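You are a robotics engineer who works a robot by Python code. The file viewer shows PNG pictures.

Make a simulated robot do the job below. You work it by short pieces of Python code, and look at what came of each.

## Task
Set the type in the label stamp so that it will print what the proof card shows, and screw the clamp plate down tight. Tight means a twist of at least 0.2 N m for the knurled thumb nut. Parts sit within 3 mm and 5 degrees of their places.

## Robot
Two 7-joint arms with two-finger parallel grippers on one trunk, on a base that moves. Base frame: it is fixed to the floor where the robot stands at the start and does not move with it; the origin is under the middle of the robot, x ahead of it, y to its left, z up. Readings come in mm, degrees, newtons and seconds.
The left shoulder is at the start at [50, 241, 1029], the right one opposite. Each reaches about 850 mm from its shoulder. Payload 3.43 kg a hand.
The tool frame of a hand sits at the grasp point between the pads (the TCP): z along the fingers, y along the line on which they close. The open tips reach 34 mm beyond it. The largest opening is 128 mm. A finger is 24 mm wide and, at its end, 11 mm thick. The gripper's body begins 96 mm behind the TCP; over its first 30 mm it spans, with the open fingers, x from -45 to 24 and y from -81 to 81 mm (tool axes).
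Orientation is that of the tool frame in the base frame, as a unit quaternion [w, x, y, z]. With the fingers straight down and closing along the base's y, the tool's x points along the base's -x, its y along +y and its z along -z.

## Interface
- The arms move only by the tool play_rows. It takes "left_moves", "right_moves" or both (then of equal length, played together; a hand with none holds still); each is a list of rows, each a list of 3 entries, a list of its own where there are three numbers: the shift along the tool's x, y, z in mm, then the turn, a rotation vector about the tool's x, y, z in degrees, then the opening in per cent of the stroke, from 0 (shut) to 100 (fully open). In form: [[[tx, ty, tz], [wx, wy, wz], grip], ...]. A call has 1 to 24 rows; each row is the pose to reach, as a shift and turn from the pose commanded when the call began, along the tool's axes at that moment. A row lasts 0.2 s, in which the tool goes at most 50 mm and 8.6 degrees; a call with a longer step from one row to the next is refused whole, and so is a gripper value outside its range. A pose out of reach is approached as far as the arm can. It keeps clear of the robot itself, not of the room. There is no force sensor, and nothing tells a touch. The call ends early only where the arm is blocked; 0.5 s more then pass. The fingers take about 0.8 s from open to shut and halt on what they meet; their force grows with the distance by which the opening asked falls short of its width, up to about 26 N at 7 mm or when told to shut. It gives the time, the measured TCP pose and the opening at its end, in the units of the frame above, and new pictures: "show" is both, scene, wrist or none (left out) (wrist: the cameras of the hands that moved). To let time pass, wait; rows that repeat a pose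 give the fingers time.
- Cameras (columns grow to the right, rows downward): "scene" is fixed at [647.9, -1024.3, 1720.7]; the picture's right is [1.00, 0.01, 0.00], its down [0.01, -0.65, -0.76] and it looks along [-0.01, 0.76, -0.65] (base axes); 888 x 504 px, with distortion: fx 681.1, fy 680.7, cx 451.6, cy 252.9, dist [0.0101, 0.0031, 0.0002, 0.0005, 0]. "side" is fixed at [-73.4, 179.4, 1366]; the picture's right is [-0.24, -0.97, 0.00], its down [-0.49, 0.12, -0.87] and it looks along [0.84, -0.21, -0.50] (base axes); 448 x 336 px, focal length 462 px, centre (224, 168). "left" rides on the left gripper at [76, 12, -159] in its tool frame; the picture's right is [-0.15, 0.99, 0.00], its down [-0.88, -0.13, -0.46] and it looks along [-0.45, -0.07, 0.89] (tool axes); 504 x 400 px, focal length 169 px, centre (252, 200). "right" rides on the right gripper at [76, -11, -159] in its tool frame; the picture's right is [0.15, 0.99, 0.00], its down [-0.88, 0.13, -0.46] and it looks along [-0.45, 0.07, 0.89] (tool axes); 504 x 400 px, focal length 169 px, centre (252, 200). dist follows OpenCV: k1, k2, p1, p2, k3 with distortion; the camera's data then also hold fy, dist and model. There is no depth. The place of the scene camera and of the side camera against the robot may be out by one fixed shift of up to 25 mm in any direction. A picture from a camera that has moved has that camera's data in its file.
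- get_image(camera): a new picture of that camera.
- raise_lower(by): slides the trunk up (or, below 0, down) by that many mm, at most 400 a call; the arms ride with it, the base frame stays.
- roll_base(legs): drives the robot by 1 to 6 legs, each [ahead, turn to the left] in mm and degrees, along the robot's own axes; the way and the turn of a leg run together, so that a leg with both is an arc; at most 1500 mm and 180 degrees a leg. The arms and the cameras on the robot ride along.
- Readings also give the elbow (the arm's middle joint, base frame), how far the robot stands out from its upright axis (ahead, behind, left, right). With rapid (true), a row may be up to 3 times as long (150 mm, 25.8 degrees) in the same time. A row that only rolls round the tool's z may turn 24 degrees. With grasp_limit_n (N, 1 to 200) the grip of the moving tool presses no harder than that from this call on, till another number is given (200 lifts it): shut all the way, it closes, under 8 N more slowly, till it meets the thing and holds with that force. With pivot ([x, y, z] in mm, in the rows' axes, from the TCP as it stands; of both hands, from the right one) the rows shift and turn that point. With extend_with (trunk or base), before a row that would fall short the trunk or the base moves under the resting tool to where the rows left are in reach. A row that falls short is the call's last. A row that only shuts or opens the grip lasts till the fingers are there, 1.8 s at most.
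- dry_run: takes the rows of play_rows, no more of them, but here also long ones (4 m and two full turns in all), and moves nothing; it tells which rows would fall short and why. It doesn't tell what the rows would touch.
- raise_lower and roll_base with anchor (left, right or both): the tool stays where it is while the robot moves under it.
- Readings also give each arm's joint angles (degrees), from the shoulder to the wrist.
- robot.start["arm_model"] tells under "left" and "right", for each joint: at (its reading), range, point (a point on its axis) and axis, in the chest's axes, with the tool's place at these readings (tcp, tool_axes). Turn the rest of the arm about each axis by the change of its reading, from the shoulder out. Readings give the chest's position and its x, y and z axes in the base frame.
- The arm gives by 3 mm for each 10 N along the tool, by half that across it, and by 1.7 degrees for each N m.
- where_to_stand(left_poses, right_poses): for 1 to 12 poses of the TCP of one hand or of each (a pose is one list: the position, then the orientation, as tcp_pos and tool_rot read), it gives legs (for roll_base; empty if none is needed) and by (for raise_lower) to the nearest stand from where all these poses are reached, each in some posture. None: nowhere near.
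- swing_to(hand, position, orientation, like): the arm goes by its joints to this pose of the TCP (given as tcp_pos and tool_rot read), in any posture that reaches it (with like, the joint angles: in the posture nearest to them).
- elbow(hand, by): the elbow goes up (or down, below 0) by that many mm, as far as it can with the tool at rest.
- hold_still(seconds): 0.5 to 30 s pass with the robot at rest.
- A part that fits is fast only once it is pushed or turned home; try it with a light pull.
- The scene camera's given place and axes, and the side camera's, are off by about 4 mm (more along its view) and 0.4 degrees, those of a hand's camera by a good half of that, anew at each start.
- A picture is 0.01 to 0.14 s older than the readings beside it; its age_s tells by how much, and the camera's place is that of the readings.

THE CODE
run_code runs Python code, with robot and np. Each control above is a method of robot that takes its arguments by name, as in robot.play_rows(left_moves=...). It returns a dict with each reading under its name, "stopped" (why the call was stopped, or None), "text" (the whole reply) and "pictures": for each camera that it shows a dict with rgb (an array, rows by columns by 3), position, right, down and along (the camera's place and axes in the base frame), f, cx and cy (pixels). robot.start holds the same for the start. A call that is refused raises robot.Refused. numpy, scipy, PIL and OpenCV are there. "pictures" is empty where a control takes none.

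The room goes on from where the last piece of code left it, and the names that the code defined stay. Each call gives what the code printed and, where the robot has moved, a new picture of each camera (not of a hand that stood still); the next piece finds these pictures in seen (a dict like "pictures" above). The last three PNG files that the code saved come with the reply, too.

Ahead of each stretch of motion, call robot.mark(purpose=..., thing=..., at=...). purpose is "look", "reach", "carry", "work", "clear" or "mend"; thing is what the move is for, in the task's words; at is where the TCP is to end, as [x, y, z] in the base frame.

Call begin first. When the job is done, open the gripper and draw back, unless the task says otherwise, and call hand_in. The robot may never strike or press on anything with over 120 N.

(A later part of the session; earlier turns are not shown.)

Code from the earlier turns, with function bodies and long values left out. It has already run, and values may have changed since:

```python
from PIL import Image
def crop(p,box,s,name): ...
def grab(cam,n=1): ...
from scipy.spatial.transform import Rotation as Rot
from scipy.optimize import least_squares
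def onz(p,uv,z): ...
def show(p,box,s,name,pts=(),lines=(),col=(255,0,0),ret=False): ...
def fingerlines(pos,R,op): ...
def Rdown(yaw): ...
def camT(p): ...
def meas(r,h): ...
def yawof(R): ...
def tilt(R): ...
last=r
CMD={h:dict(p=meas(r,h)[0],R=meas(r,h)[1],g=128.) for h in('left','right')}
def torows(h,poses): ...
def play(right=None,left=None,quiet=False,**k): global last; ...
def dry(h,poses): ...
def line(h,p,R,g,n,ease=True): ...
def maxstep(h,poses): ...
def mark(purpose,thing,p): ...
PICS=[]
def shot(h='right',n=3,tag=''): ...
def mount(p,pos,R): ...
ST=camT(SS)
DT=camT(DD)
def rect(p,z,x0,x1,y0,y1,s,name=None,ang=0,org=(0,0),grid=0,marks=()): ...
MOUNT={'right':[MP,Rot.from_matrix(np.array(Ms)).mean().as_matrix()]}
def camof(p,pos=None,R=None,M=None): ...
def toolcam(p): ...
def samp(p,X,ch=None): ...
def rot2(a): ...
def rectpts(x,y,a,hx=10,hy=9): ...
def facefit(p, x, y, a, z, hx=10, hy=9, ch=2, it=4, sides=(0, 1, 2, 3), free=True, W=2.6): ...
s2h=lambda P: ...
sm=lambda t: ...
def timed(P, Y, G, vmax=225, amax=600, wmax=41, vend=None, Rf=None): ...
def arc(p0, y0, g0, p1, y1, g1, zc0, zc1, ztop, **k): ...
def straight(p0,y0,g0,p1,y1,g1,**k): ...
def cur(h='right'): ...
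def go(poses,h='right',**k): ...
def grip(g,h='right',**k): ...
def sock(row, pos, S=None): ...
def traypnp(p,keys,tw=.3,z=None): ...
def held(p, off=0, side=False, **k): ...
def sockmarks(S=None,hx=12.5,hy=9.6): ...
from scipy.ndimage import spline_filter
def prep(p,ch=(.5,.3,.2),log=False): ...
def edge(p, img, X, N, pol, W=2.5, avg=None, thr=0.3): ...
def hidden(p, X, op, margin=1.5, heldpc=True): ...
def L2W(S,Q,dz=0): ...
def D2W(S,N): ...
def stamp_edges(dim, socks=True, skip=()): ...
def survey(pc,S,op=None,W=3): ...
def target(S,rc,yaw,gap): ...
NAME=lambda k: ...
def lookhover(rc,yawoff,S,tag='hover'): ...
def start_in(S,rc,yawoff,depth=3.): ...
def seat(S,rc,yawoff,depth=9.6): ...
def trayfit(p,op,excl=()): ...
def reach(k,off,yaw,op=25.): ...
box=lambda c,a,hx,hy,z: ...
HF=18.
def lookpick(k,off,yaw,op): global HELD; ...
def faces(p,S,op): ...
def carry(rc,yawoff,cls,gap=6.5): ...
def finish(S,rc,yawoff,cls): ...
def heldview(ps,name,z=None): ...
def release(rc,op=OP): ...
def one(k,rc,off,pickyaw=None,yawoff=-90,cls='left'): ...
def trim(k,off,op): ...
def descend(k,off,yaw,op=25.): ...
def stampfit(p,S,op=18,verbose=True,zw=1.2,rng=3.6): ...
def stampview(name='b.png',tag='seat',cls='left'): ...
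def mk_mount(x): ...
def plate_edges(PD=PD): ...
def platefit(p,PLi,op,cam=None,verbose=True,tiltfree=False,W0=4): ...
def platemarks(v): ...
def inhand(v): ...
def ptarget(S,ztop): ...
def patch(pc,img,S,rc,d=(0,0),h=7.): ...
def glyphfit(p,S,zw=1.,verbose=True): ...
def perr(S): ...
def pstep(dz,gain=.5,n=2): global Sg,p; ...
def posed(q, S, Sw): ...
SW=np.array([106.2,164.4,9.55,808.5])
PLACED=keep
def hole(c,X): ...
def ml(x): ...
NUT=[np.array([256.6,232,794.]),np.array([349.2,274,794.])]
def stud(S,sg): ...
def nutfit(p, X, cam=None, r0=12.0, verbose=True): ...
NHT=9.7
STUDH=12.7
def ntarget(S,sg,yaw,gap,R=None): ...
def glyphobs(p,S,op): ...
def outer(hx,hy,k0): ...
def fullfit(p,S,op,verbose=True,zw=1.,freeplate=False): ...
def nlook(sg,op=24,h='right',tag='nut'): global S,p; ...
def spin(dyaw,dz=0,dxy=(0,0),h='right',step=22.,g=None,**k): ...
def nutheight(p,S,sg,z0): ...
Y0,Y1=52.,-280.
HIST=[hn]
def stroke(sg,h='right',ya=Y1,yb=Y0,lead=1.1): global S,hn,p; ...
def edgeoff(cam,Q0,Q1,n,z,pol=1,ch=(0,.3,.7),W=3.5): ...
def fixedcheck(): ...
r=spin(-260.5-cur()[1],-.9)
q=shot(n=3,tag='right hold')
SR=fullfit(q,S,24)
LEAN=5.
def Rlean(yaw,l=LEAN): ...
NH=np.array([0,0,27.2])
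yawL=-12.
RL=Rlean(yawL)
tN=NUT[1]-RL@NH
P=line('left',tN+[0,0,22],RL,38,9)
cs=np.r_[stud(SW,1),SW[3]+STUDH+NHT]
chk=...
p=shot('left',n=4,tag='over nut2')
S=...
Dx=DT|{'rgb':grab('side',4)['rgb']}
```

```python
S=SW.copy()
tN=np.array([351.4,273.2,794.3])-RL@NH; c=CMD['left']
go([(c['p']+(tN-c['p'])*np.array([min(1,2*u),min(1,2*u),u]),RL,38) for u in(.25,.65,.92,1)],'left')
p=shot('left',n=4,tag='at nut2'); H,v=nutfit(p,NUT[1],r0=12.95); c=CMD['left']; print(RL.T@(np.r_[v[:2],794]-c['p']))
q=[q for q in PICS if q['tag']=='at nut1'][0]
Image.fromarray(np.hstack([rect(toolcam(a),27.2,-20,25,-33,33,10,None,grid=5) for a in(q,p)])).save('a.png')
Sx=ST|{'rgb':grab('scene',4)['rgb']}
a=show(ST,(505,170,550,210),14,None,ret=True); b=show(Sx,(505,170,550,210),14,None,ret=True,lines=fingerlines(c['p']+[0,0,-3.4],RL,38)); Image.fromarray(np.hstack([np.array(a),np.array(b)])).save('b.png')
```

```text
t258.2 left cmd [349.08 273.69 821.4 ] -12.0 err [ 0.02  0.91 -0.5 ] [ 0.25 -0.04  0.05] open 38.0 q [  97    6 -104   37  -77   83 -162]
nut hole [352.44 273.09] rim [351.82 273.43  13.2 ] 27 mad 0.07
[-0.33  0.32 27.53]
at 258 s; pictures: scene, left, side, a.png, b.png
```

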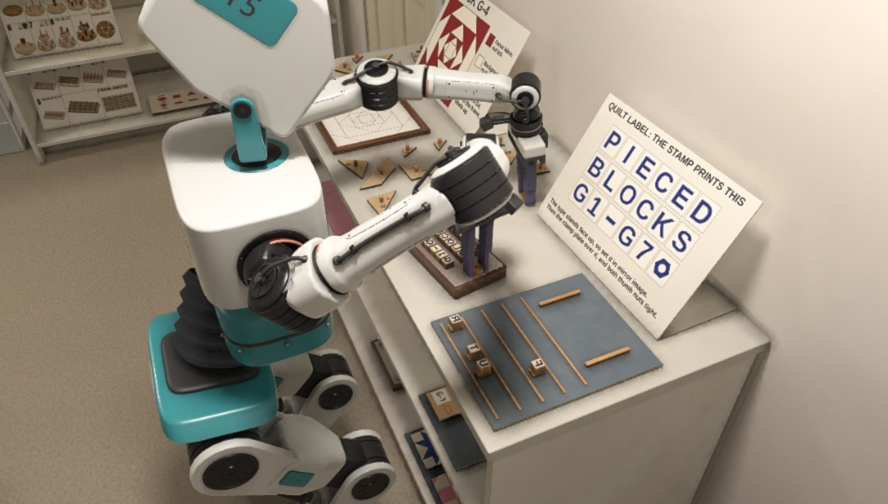

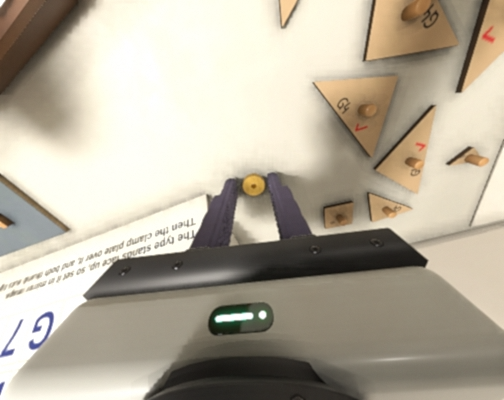

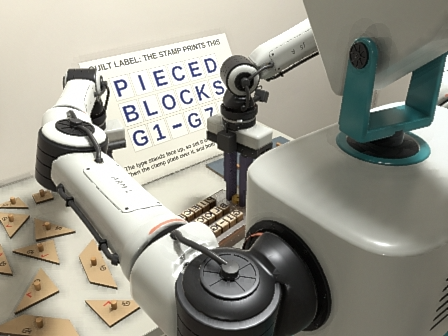

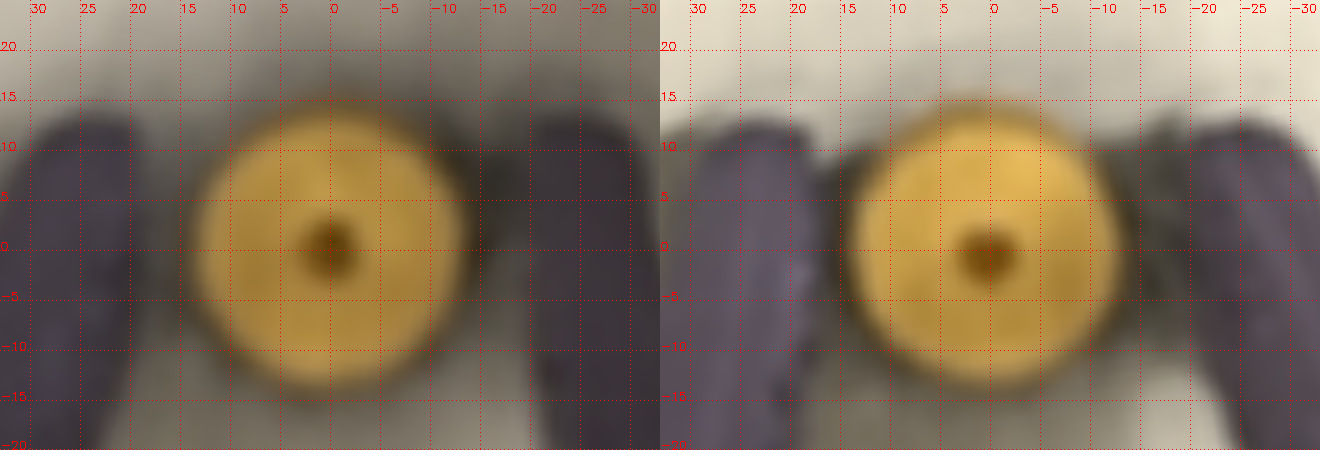

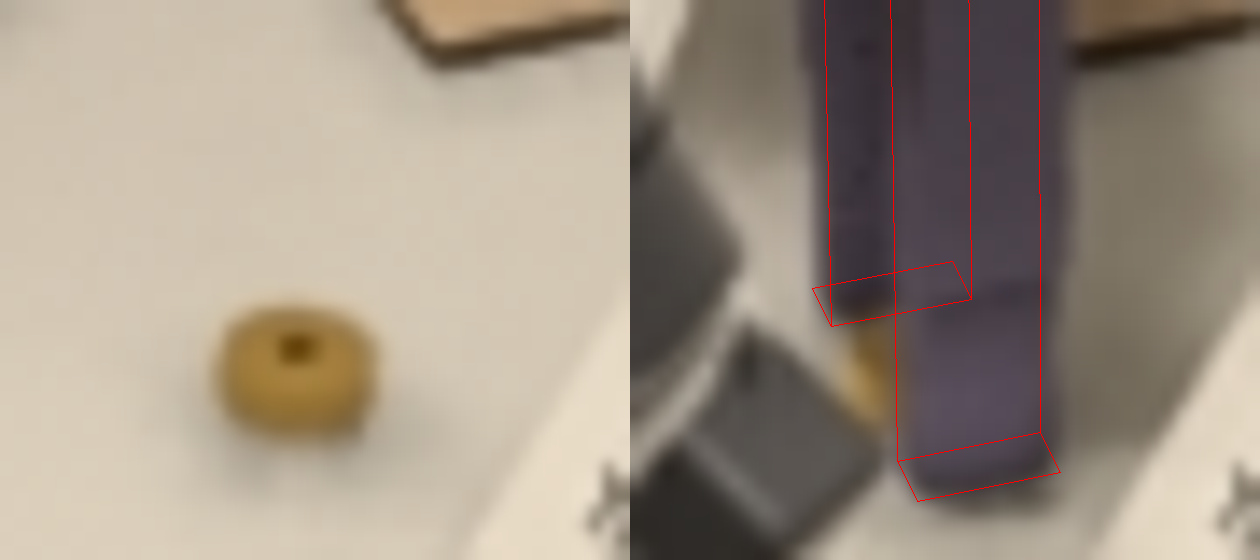

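```python
r=grip(0,'left'); assert 21<r['left_opening']<26
p=shot('left',n=4,tag='nut2 held'); H,v=nutfit(p,NUT[1],r0=12.95); c=CMD['left']; print(RL.T@(H-c['p']),RL.T@(np.r_[v[:2],794]-c['p']))
NH=RL.T@(H-c['p']); NH[0]=-.55; NH[2]=27.2; print(NH)
YS=60.
t=ntarget(SW,1,YS,4.5,Rlean(YS)); mark('carry','thumb nut',t-[0,0,6])
P=arc(*cur('left'),t,YS,0,845,870,878,vend=300,wmax=38,Rf=Rlean); print(len(P),maxstep('left',P),dry('left',P)); go(P,'left')
p=shot('left',n=4,tag='hover nut2'); S=fullfit(p,SW,24); S=fullfit(p,S,24); c=CMD['left']; print(ntarget(S,1,YS,0,c['R'])-c['p'])
show(camof(p),(150,60,370,240),6,'a.png',lines=[[np.r_[stud(S,1),S[3]+3],np.r_[stud(S,1),S[3]+STUDH]]]+[np.c_[rectpts(*sock(*rc,S),S[2],9.5,9),np.full(4,S[3]+HF)][[0,1,2,3,0]] for rc in PLACED])
Image.fromarray(np.hstack([rect(toolcam(a),27.2,-20,25,-25,25,10,None,grid=5) for a in PICS[-2:]])).save('b.png')
```

```text
t259.2 left cmd [349.08 273.69 821.4 ] -12.0 err [-0.17  0.99 -0.3 ] [ 0.14 -0.    0.05] open 23.3 q [  97    6 -104   37  -77   83 -162]
nut hole [352.28 271.61] rim [352.25 271.47  12.48] 27 mad 0.17
[-1.16 -1.37 27.6 ] [-1.16 -1.51 27.6 ]
[-0.55 -1.37 27.2 ]
13 (np.float64(34.25436189967862), np.float64(7.423979728603723)) every row is in reach
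t262.3 left cmd [ 86.96 261.17 862.45] 60.0 err [ 0.85  0.53 -0.15] [ 0.21 -0.02 -0.2 ] open 23.3 q [ 120   28 -110  114  -71   80  -41]
fit [108.88 165.11   9.9  808.76]  16 [10, 33, 6, 2, 35, 0, 8, 4] mad 0.58
fit [108.88 165.11   9.9  808.76]  16 [10, 33, 6, 2, 35, 0, 8, 4] mad 0.58
[ 2.08  0.61 -4.24]
at 262 s; pictures: scene, left, side, a.png, b.png
```

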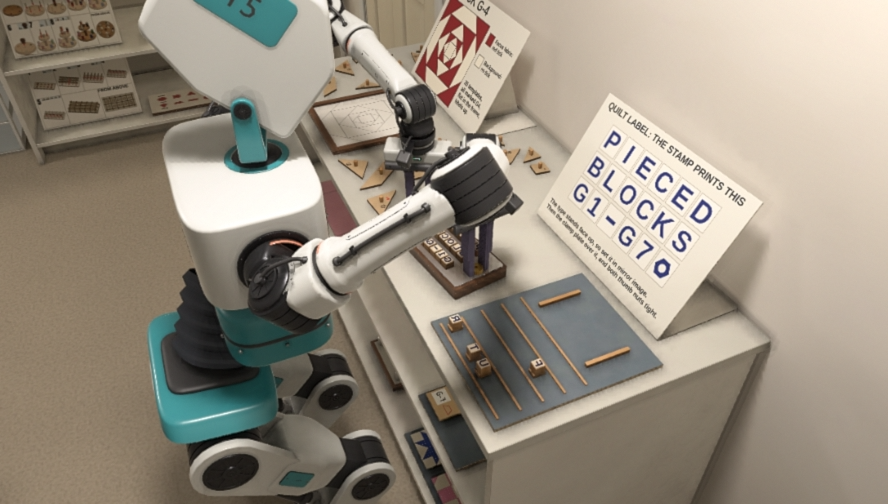

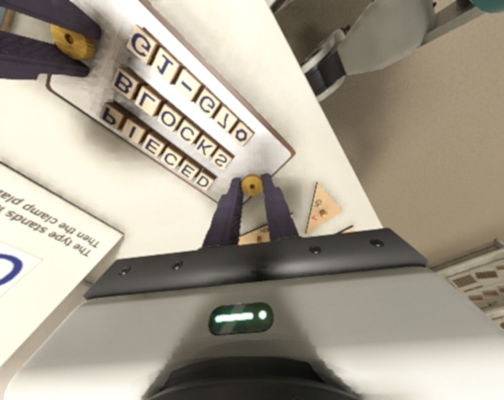

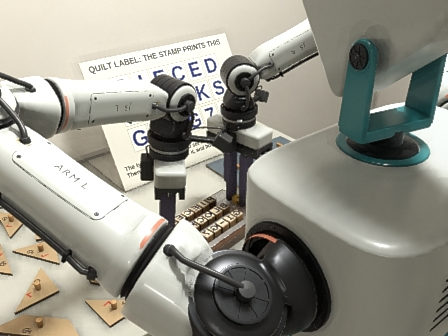

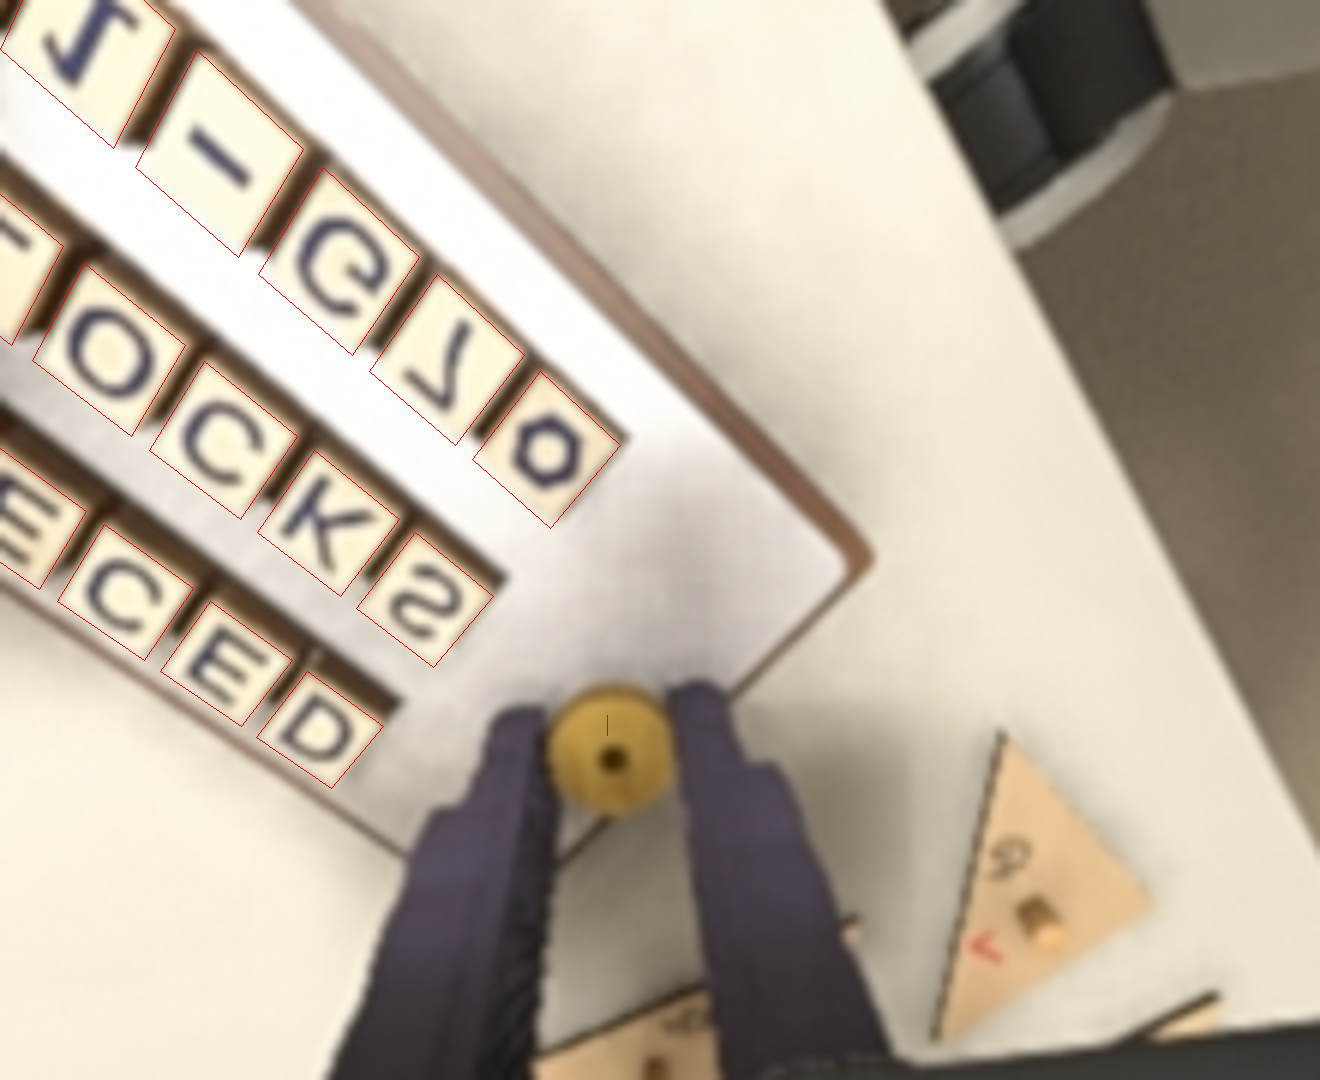

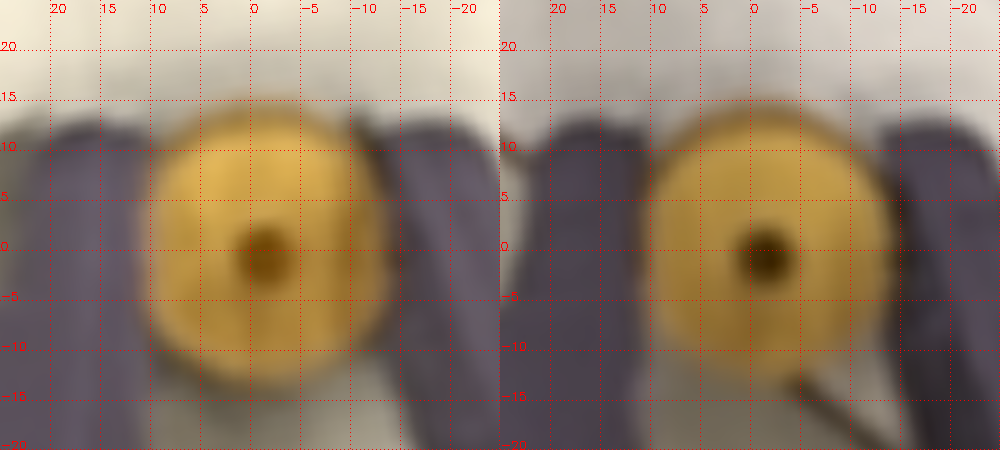

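```python
obs=glyphobs(p,S,24); mp,mR=p['meas']; ML=[m.copy() for m in MOUNT['left']]
uvn=hole(toolcam(p),[-.8,-1.4,27.2]); print(onz(toolcam(p),uvn,27.2))
def ml2(x): return [ML[0]+np.array([x[0],x[1],0]),ML[1]@Rot.from_rotvec(np.radians([x[2],x[3],0])).as_matrix().T]
x_old=onz(toolcam(p),uvn,27.2)[0]
def rr(x):
    cm=camof(p,p['cmd']['p'],Rot.from_rotvec(np.radians([.1,0,0])).as_matrix()@p['cmd']['R'],ml2(x)); v=x[4:]
    tcm=camof(p,np.zeros(3),np.eye(3),ml2(x))
    return np.concatenate([(onz(cm,uv,v[3]+HF)[:2]-sock(*rc,v))/.12 for rc,uv in obs.items()]+[x[2:4]/.4,(onz(tcm,uvn,27.2)[:2]-[x_old,0])/.05])
s=least_squares(rr,np.r_[0,0,0,0,S],loss='soft_l1'); print(s.x,np.median(np.abs(s.fun))*.12,np.sqrt(np.diag(np.linalg.inv(s.jac.T@s.jac))))
MOUNT['left']=ml2(s.x); print(MOUNT['left'][0]); NH=np.array([x_old+.15,0,27.2])
S=fullfit(p,s.x[4:],24); print(ntarget(S,1,YS,0,c['R'])-c['p'],ntarget(s.x[4:],1,YS,0,c['R'])-c['p'])
# the other nut, seen by this camera
nutheight(p,S,-1,S[3]+14.5); crop(p,(30,0,130,90),10,'a.png')
```

```text
[-0.89 -1.58 27.2 ]
[  1.31   0.34  -0.39  -0.35 107.29 165.95   9.78 808.02] 0.06810296149492245 [0.62 0.61 0.18 0.16 0.11 0.09 0.06 0.38]
[  76.69   10.98 -158.45]
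fit [107.43 165.9    9.77 808.07]  16 [9, 33, 7, 2, 35, 0, 8, 4] mad 0.54
[ 1.94  0.59 -4.95] [ 1.78  0.64 -5.  ]
   nut top over stamp 15.30 lateral [1.12 0.87] r 12.69 30
at 262 s; pictures: a.png
```

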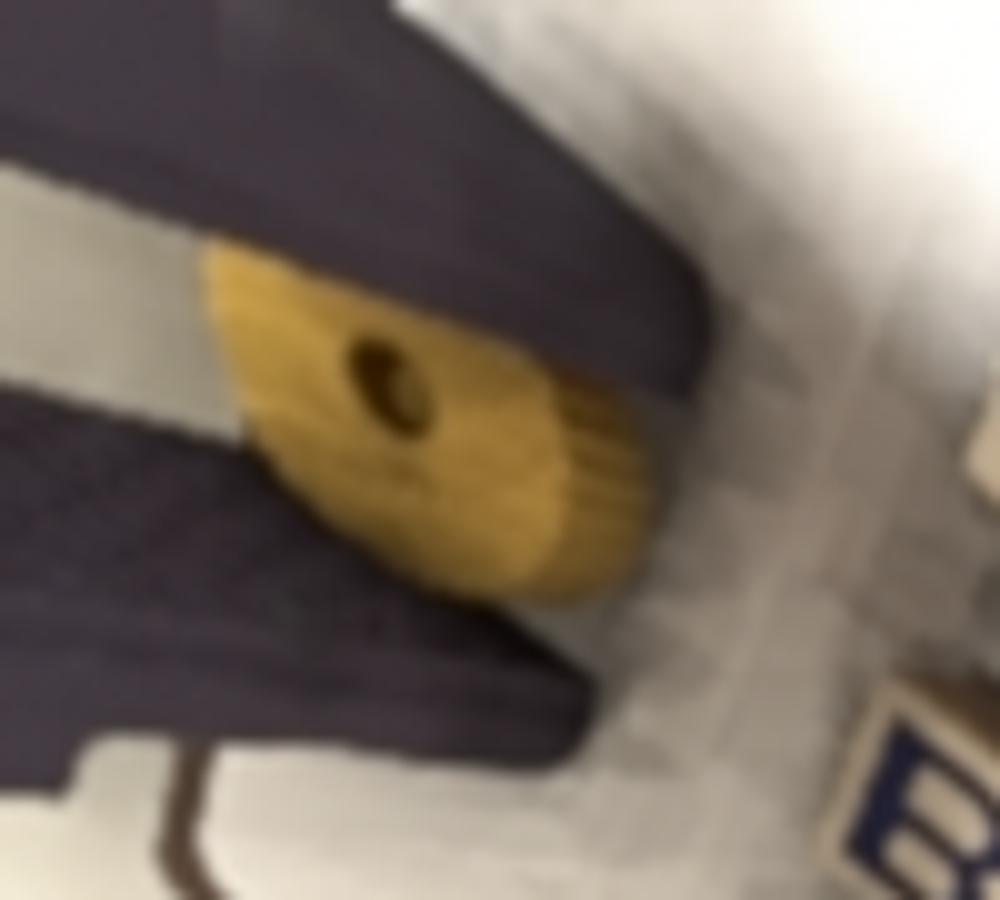

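```python
def nlook2(sg,h,op=24):
    global S,p
    p=shot(h,n=4,tag='nut'); S=fullfit(p,S,op); c=CMD[h]; d=ntarget(S,sg,None,0,c['R'])-c['p']; print('   stud tip from nut bottom',d); return d
c=CMD['left']; go([(c['p']+[1.85,.6,-3.8],c['R'],0)],'left'); d=nlook2(1,'left')
assert np.abs(d[:2]).max()<1.3
c=CMD['left']; go([(c['p']+[d[0]*.7,d[1]*.7,d[2]-2.8],c['R'],0)],'left'); d=nlook2(1,'left')
heldview([q for q in PICS if q['tag']=='hover nut2']+PICS[-2:],'a.png',27.2)
```

```text
t263.0 left cmd [ 88.81 261.77 858.65] 60.0 err [ 0.42  0.38 -0.95] [ 0.1  -0.05 -0.2 ] open 23.3 q [ 119   28 -110  114  -72   80  -41]
fit [107.61 165.76   9.84 808.66]  16 [9, 32, 7, 3, 35, 0, 10, 3] mad 0.39
   stud tip from nut bottom [ 0.17 -0.18 -0.56]
t263.7 left cmd [ 88.93 261.65 855.29] 60.0 err [ 0.34  0.59 -1.19] [ 0.21 -0.02 -0.2 ] open 23.3 q [ 120   28 -111  114  -71   79  -41]
fit [107.78 165.64   9.89 808.5 ]  16 [9, 32, 9, 4, 35, 0, 10, 5] mad 0.56
   stud tip from nut bottom [ 0.13 -0.18  2.64]
at 264 s; pictures: scene, left, side, a.png
```

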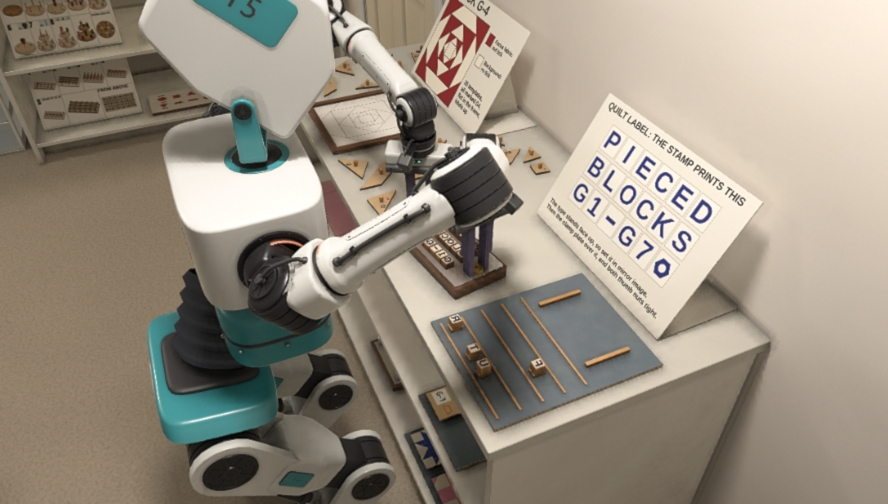

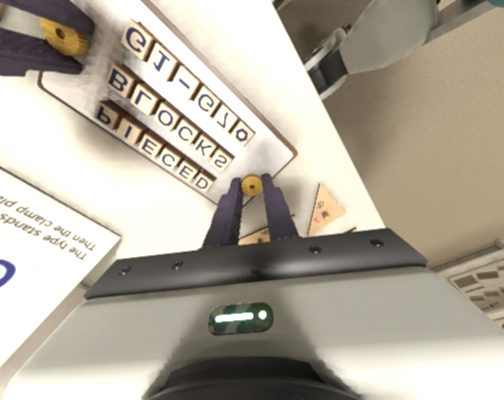

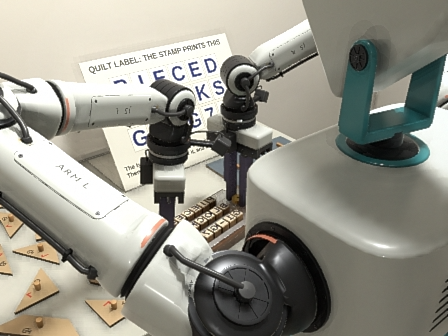

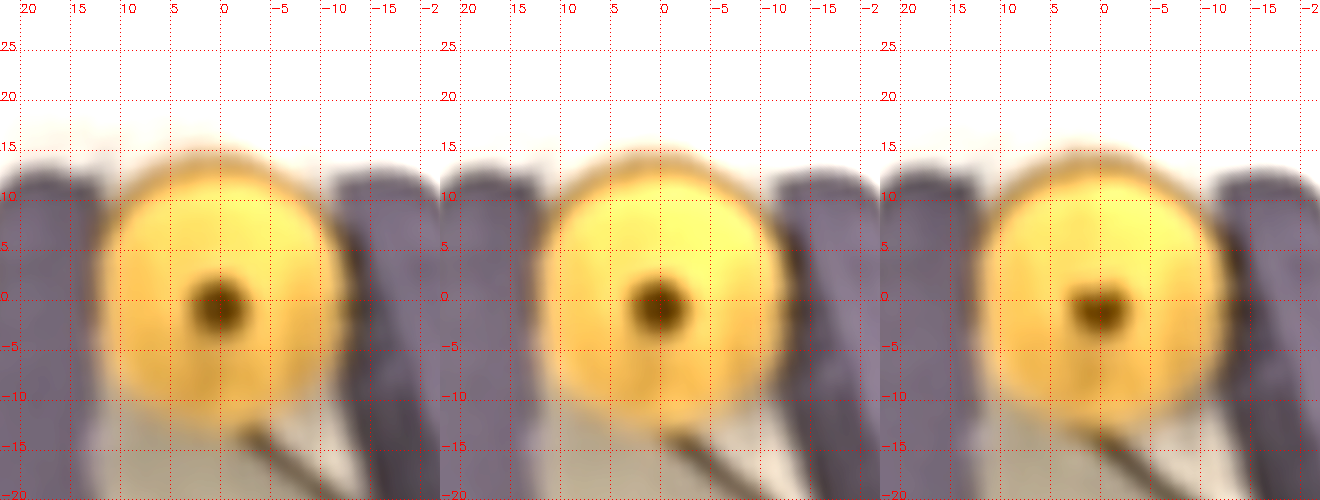

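```python
mark('work','thumb nut',CMD['left']['p']-[0,0,8])
c=CMD['left']; ctr=c['p']+c['R']@NH; n=15; wts=np.ones(n); wts[0]=wts[-1]=.5; u=np.cumsum(wts)/wts.sum()
P=[(ctr+[0,0,-1.2*min(1,a*8)-.4*a]-Rlean(60-112*a)@NH,Rlean(60-112*a),0) for a in u]; print(maxstep('left',P),dry('left',P))
go(P,'left'); d=nlook2(1,'left'); print(last['text'].split('\n')[6])
heldview(PICS[-2:],'a.png',27.2)
```

```text
(np.float64(0.8353864589677408), np.float64(8.000000000000009)) every row is in reach
t266.9 left cmd [ 88.57 266.79 853.69] -52.0 err [-0.26 -1.36  1.21] [-0.07 -0.33 -0.05] open 23.3 q [ 110   37 -101  118  -77   80 -154]
fit [107.43 165.53   9.77 808.53]  0 [4, 27, 17, 0, 6, 27, 0, 0] mad 0.27
   stud tip from nut bottom [-0.03 -0.26  4.27]
right_tcp_pos: [691.9, -20.9, 848.3]
at 267 s; pictures: scene, left, side, a.png
```

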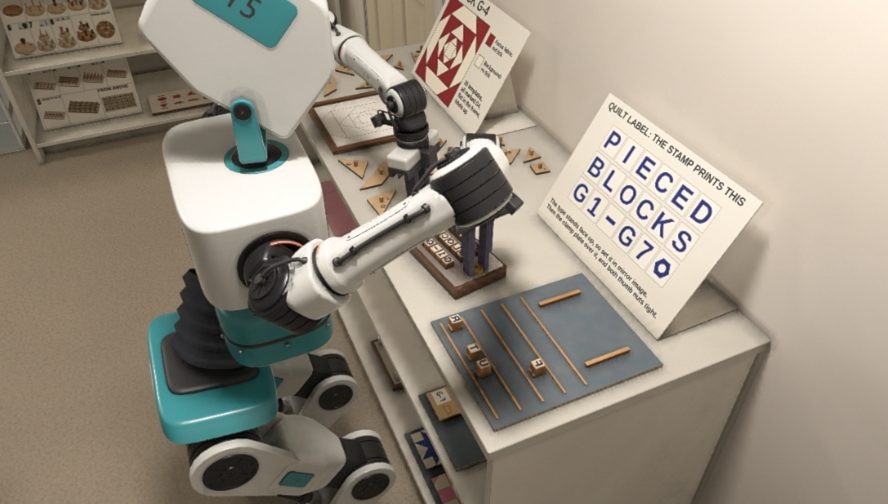

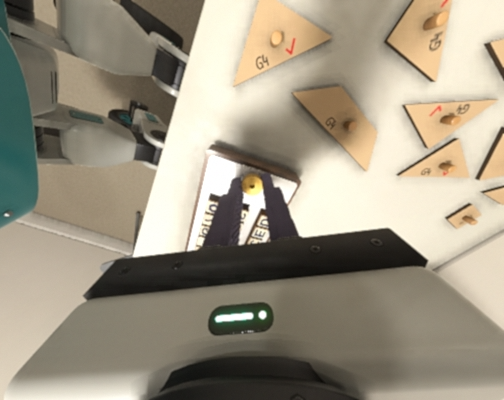

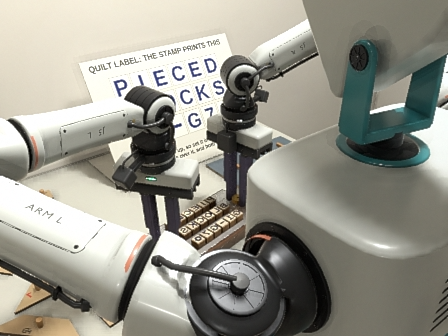

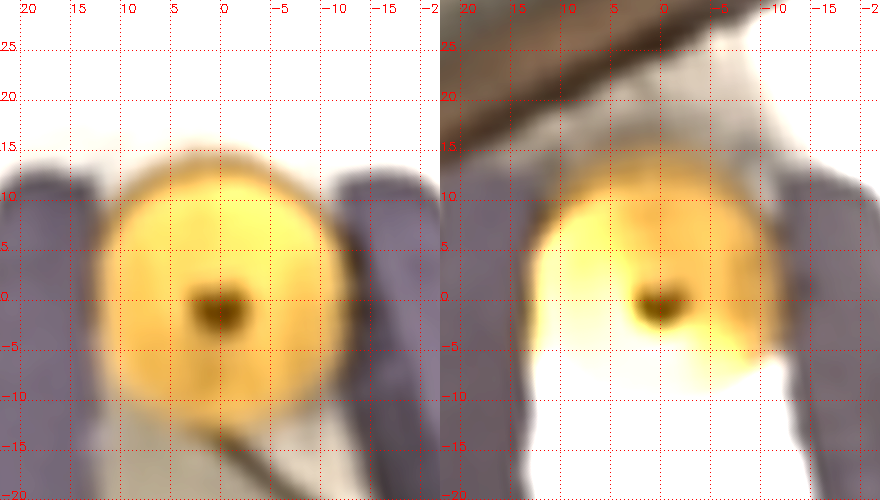

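```python
c=CMD['left']; ctr=c['p']+c['R']@NH; NH=np.array([0,0,27.2]); YL0,YL1=268.,-62.
grip(33,'left',quiet=True)
t=np.r_[stud(S,1),ctr[2]+.8+27.2]
go([((c['p']+t)/2,Rlean(-48,2.5),33),(t,Rdown(-41),33)],'left',quiet=True)
spin(YL0-cur('left')[1],0,h='left')
p=shot('left',n=4,tag='nut2 open'); S=fullfit(p,S,33); hn=nutheight(p,S,1,S[3]+19); c=CMD['left']; HIST=[hn]
print(c['R'].T@(np.r_[stud(S,1),S[3]+hn]-c['p'])); heldview(PICS[-1:],'a.png',27.2); print(last['text'])
```

```text
t272.1 left cmd [ 90.45 264.08 854.66] -92.0 err [-0.31  0.07 -1.86] [-0.29 -0.18  0.4 ] open 33.1 q [ 138   20 -134  113  -51   58  152]
fit [106.97 165.31   9.33 809.58]  1 [21, 3, 19, 0, 22, 4, 0, 0] mad 0.19
   nut top over stamp 14.92 lateral [-1.37  0.26] r 13.49 11
[-0.09  0.32 30.15]
time: 272.1
left_tcp_pos: [580.0, 142.7, 852.8]
left_tool_rot: [0.003, 0.552, 0.834, 0.0]
left_opening: 33.1
left_joint angles: [137.9, 20.1, -133.9, 113.2, -51.3, 57.5, 152.0]
left_elbow: [363.9, 296.4, 1240.3]
right_tcp_pos: [692.0, -20.9, 848.3]
right_tool_rot: [0.0, 0.884, -0.467, 0.0]
right_opening: 23.3
right_joint angles: [128.6, 19.3, -127.0, 103.9, -56.3, 64.0, 144.7]
right_elbow: [671.4, -295.6, 1203.4]
left joints allow a turn about the tool's z of: [340.0, -30.0]
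trunk travel left (down, up): [-200.0, 201.0]
robot x, y, heading: [267.2, -114.8, 24.9]
stands out: [492.0, 280.0, 402.0, 395.0]
chest position: [270.1, -117.3, 1029.4]
chest axes: [[0.9092, 0.4163, 0.0004], [-0.4163, 0.9092, -0.0001], [-0.0004, -0.0001, 1.0]]
at 272 s; pictures: scene, left, side, a.png
```

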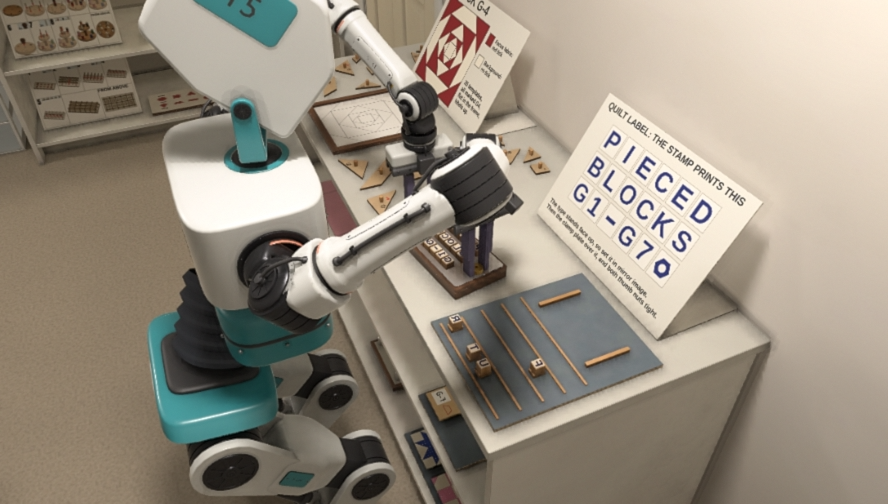

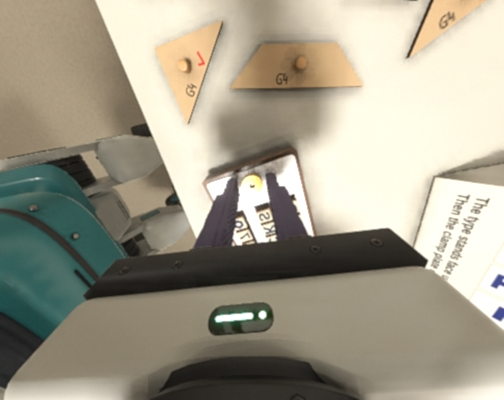

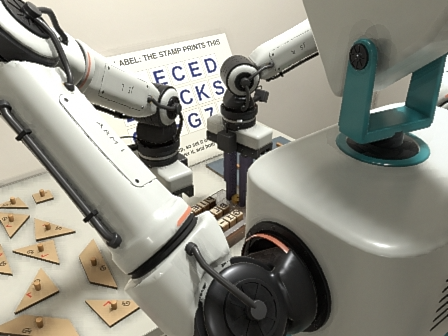

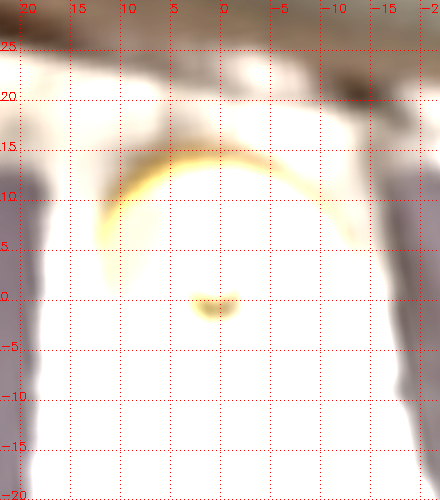

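```python
def nutheight(p,S,sg,z0,verbose=True):
    pc=camof(p); rgb=p['rgb'].astype(np.float32); img=spline_filter((rgb[...,0]-rgb[...,2])/(rgb[...,0]+15)*300,3); v=np.r_[stud(S,sg),12.95]
    a=np.linspace(0,2*np.pi,64,endpoint=False); N=np.c_[np.cos(a),np.sin(a),0*a]
    for it in range(3):
        Q=np.r_[v[:2],z0]+N*v[2]; d,m=edge(pc,img,Q,N,-1,W=2.5); ins=((pc['position']-Q)*N).sum(1); ok=(m>3)&(ins<5)
        s=least_squares(lambda u:np.r_[(np.linalg.norm((Q+N*d[:,None])[ok,:2]-u[:2],axis=1)-u[2])/.2,(u[2]-13)/.1],v,loss='soft_l1'); v=s.x
    C=np.r_[v[:2],z0]; dr=(C-pc['position'])/(C-pc['position'])[2]; dz=((stud(S,sg)-C[:2])@dr[:2])/(dr[:2]@dr[:2]); X=C+dr*dz
    if verbose: print('   nut top over stamp %.2f'%(X[2]-S[3]),'lateral',X[:2]-stud(S,sg),'r %.2f'%v[2],ok.sum())
    return X[2]-S[3]
nutheight(p,S,1,S[3]+19)
def plain(ps,name):
    Image.fromarray(np.hstack([rect(toolcam(a),27.2,-20,25,-20,20,10,None,grid=5) for a in ps])).save(name)
plain(PICS[-2:],'a.png')
Sx=ST|{'rgb':grab('scene',4)['rgb']}; show(Sx,(385,170,465,250),11,'b.png')
```

```text
nut top over stamp 15.00 lateral [-1.42  0.27] r 13.53 16
at 272 s; pictures: a.png, b.png
```

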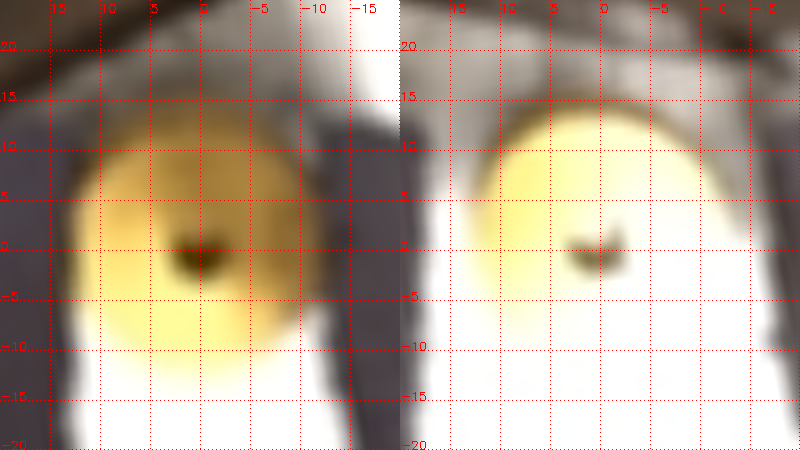

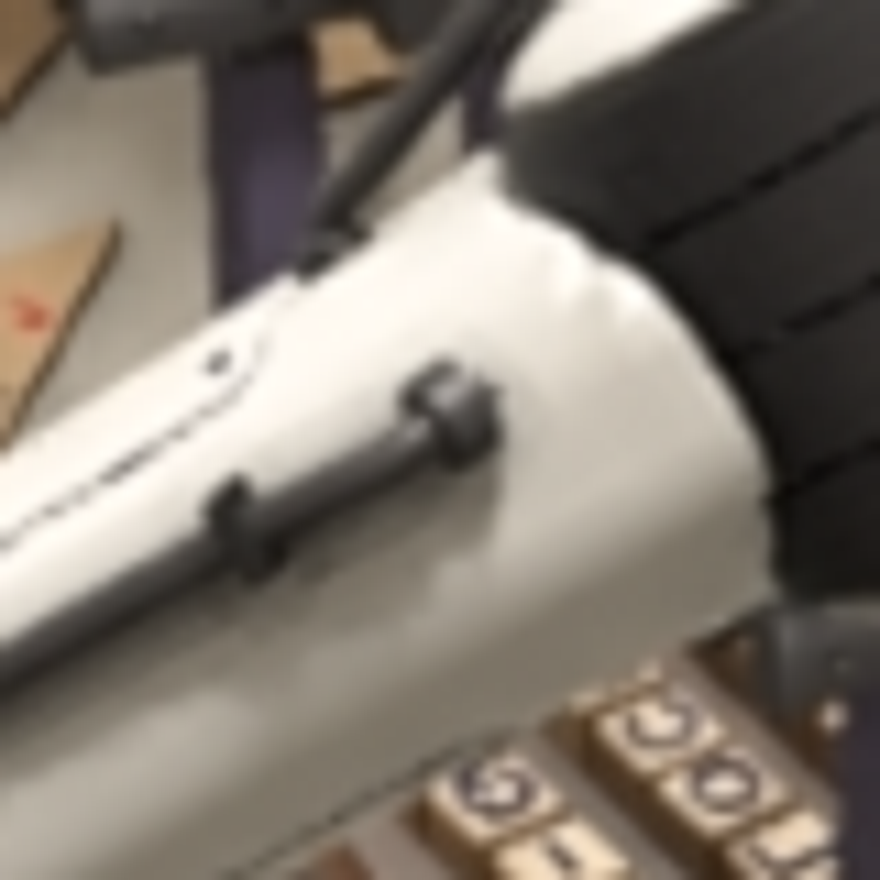

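```python
ENDS=[]
def stroke2(sg,h,ya,yb,lead=.92,back=True):
    global S,p
    r=grip(0,h,quiet=True); w=r[h+'_opening']; assert 21<w<26,w
    r=spin(ya-cur(h)[1],-lead,h=h,quiet=True); mp,mR=meas(r,h); c=CMD[h]
    q=shot(h,n=4,tag='stroke end'); S2=fullfit(q,S,24,verbose=False); ENDS.append(q)
    hq=nutheight(q,S2,sg,c['p'][2]-27.5,verbose=False)
    print('end: open',r[h+'_opening'],'err',mp-c['p'],'twist %.2f'%np.degrees(Rot.from_matrix(mR@c['R'].T).as_rotvec())[2],'stamp',S2,'tcp over stamp %.1f'%(c['p'][2]-S2[3]),'nut %.1f'%hq)
    if not back: return
    grip(33,h,quiet=True); off=stud(S2,sg)-c['p'][:2]
    spin(yb-cur(h)[1],0,np.clip(off*.4,-.5,.5),h=h,quiet=True)
    p=shot(h,n=4,tag='nut open'); S=fullfit(p,S,33,verbose=False); c=CMD[h]
    t=c['R'].T@(np.r_[stud(S,sg),S[3]]-c['p']); print('   open: stamp',S,'stud in tool',t); assert np.abs(t[:2]).max()<2.5
for i in range(3): stroke2(1,'left',YL1,YL0)
plain(ENDS[-3:],'a.png'); plain([q for q in PICS if q['tag']=='nut open'][-3:],'b.png')
```

```text
end: open 23.1 err [ 0.48 -2.05  0.26] twist -0.05 stamp [107.46 165.52   9.94 809.69] tcp over stamp 44.1 nut 12.5
   open: stamp [107.69 164.93   9.45 809.36] stud in tool [-0.45  0.95 44.38]
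end: open 24.8 err [-0.39 -1.03 -0.82] twist -0.05 stamp [107.83 165.2   10.08 809.74] tcp over stamp 43.1 nut 11.5
   open: stamp [107.84 165.04   9.64 808.99] stud in tool [-0.24  0.77 43.83]
end: open 24.5 err [-0.43 -0.74  1.1 ] twist 0.06 stamp [107.78 164.97  10.07 809.29] tcp over stamp 42.6 nut 9.9
   open: stamp [106.76 164.43   9.63 809.41] stud in tool [-0.7  -0.27 42.49]
at 298 s; pictures: scene, side, a.png, b.png
```

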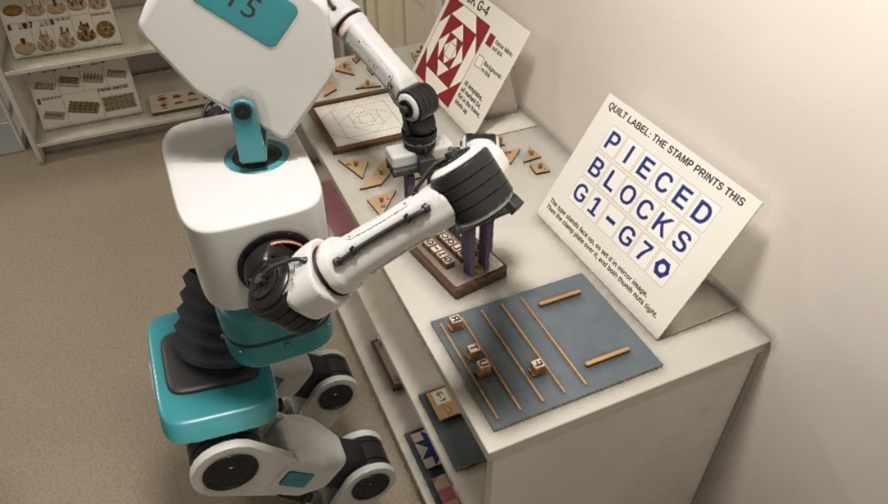

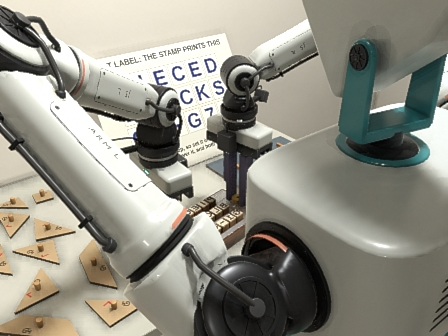

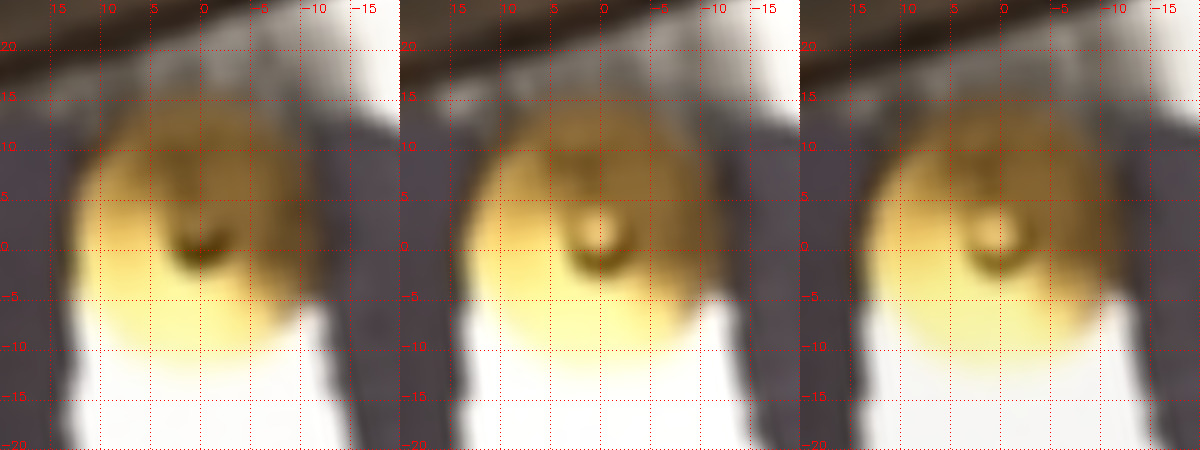

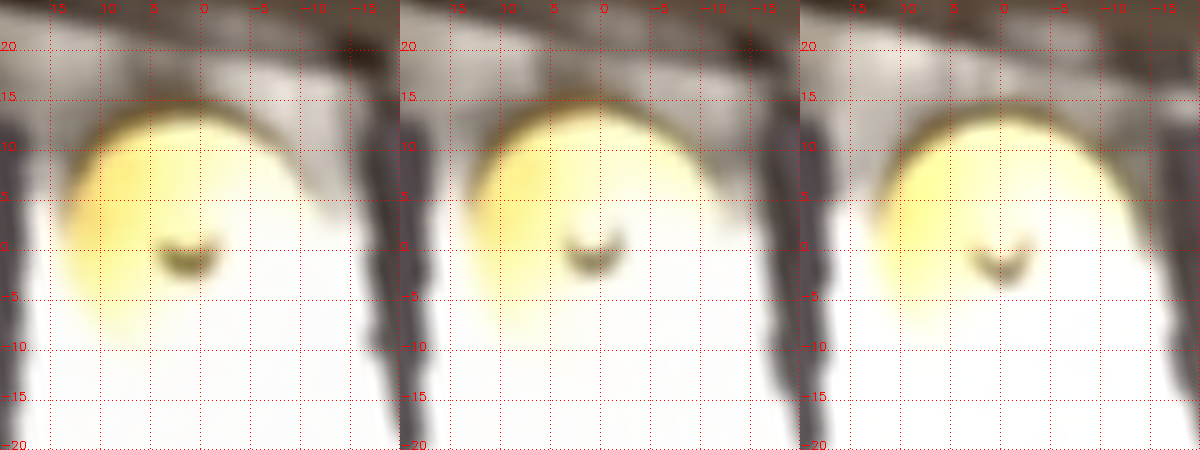

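```python
def stroke3(sg,h,ya,lead=.92):
    global S
    r=grip(0,h,quiet=True); w=r[h+'_opening']; assert 21<w<26,w
    r=spin(ya-cur(h)[1],-lead,h=h,quiet=True); mp,mR=meas(r,h); c=CMD[h]
    q=shot(h,n=4,tag='stroke end'); S=fullfit(q,S,24,verbose=False); ENDS.append(q); tw=np.degrees(Rot.from_matrix(mR@c['R'].T).as_rotvec())[2]
    o='left' if h=='right' else 'right'
    print('end: open',r[h+'_opening'],'err',mp-c['p'],'twist %.2f'%tw,'stamp',S,'tcp over stamp %.1f'%(c['p'][2]-S[3]),'other hand',meas(r,o)[0]-CMD[o]['p'])
    return tw
def windback(sg,h,yb,dz=0):
    global S,p
    grip(33,h,quiet=True); off=stud(S,sg)-CMD[h]['p'][:2]
    spin(yb-cur(h)[1],dz,np.clip(off*.4,-.5,.5),h=h,quiet=True)
    p=shot(h,n=4,tag='nut open'); S=fullfit(p,S,33,verbose=False); c=CMD[h]
    t=c['R'].T@(np.r_[stud(S,sg),S[3]]-c['p']); print('   open: stamp',S,'stud in tool',t); assert np.abs(t[:2]).max()<2.5
tw=stroke3(1,'left',YL1)
if tw<.45: windback(1,'left',YL0); tw=stroke3(1,'left',YL1)
plain(ENDS[-3:],'a.png')
```

```text
end: open 23.4 err [ 0.02  1.12 -0.88] twist -0.05 stamp [107.79 164.54  10.01 809.5 ] tcp over stamp 41.5 other hand [-0.16  1.88  0.51]
   open: stamp [107.51 164.35   9.68 808.83] stud in tool [-0.49  0.36 42.15]
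end: open 24.0 err [-0.41  1.25  0.34] twist 0.78 stamp [106.28 163.57   8.98 809.94] tcp over stamp 40.1 other hand [-0.21  1.79  0.51]
at 311 s; pictures: scene, left, side, a.png
```

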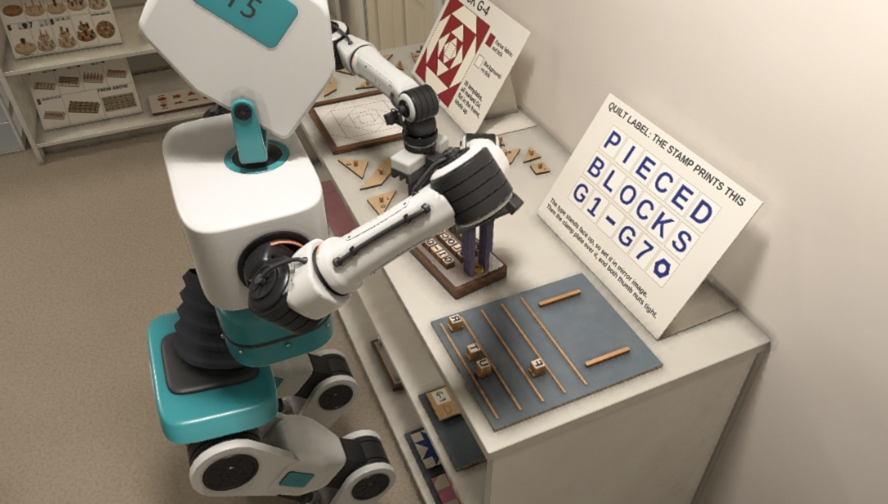

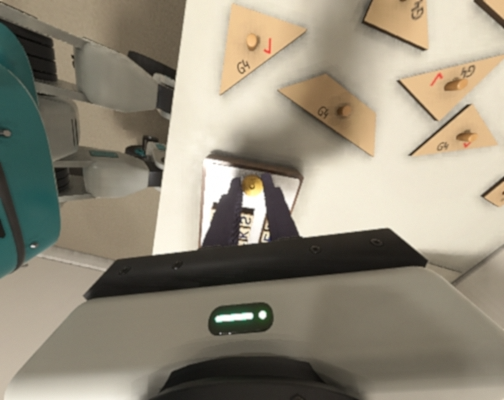

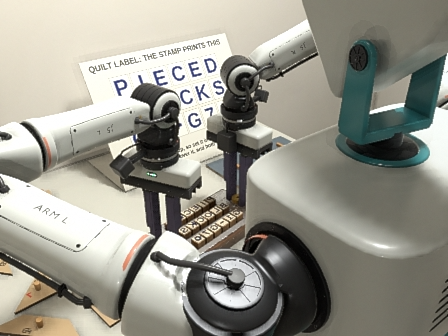

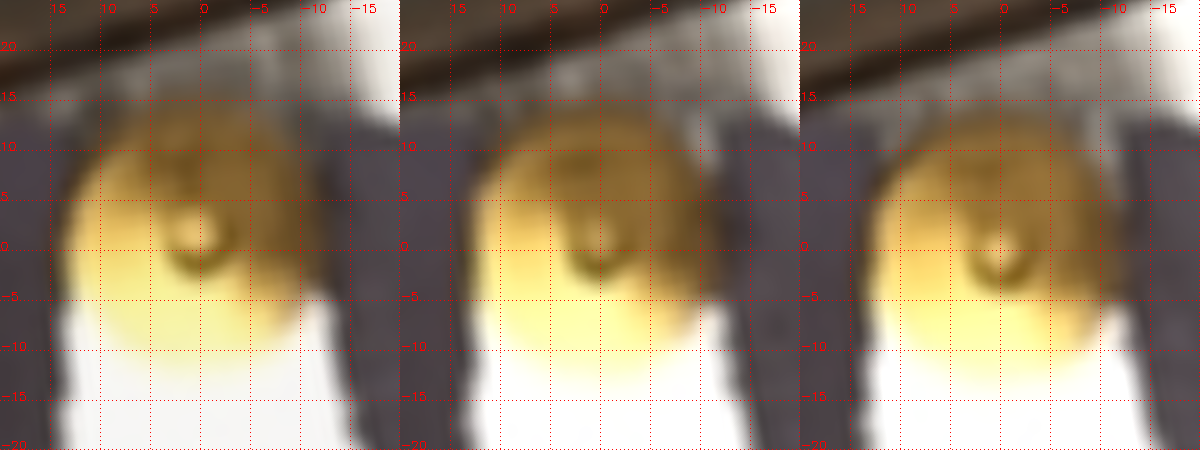

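```python
SL=S.copy(); S=SR.copy(); c=CMD['right']
print(dry('right',[(c['p'],Rdown(y),33) for y in(-230,-180,-130,-80,-30,20,52)]))
mark('work','thumb nut',c['p']-[0,0,2])
windback(-1,'right',Y0); hn=nutheight(p,S,-1,S[3]+15)
plain([q for q in PICS if q['tag'] in('nut1 open','nut open') and q['hand']=='right'][-3:],'a.png')
```

```text
every row is in reach
   open: stamp [109.1  165.41   9.43 808.49] stud in tool [-0.83 -1.3  39.7 ]
   nut top over stamp 15.99 lateral [-0.33  0.19] r 13.34 36
at 316 s; pictures: scene, right, side, a.png
```

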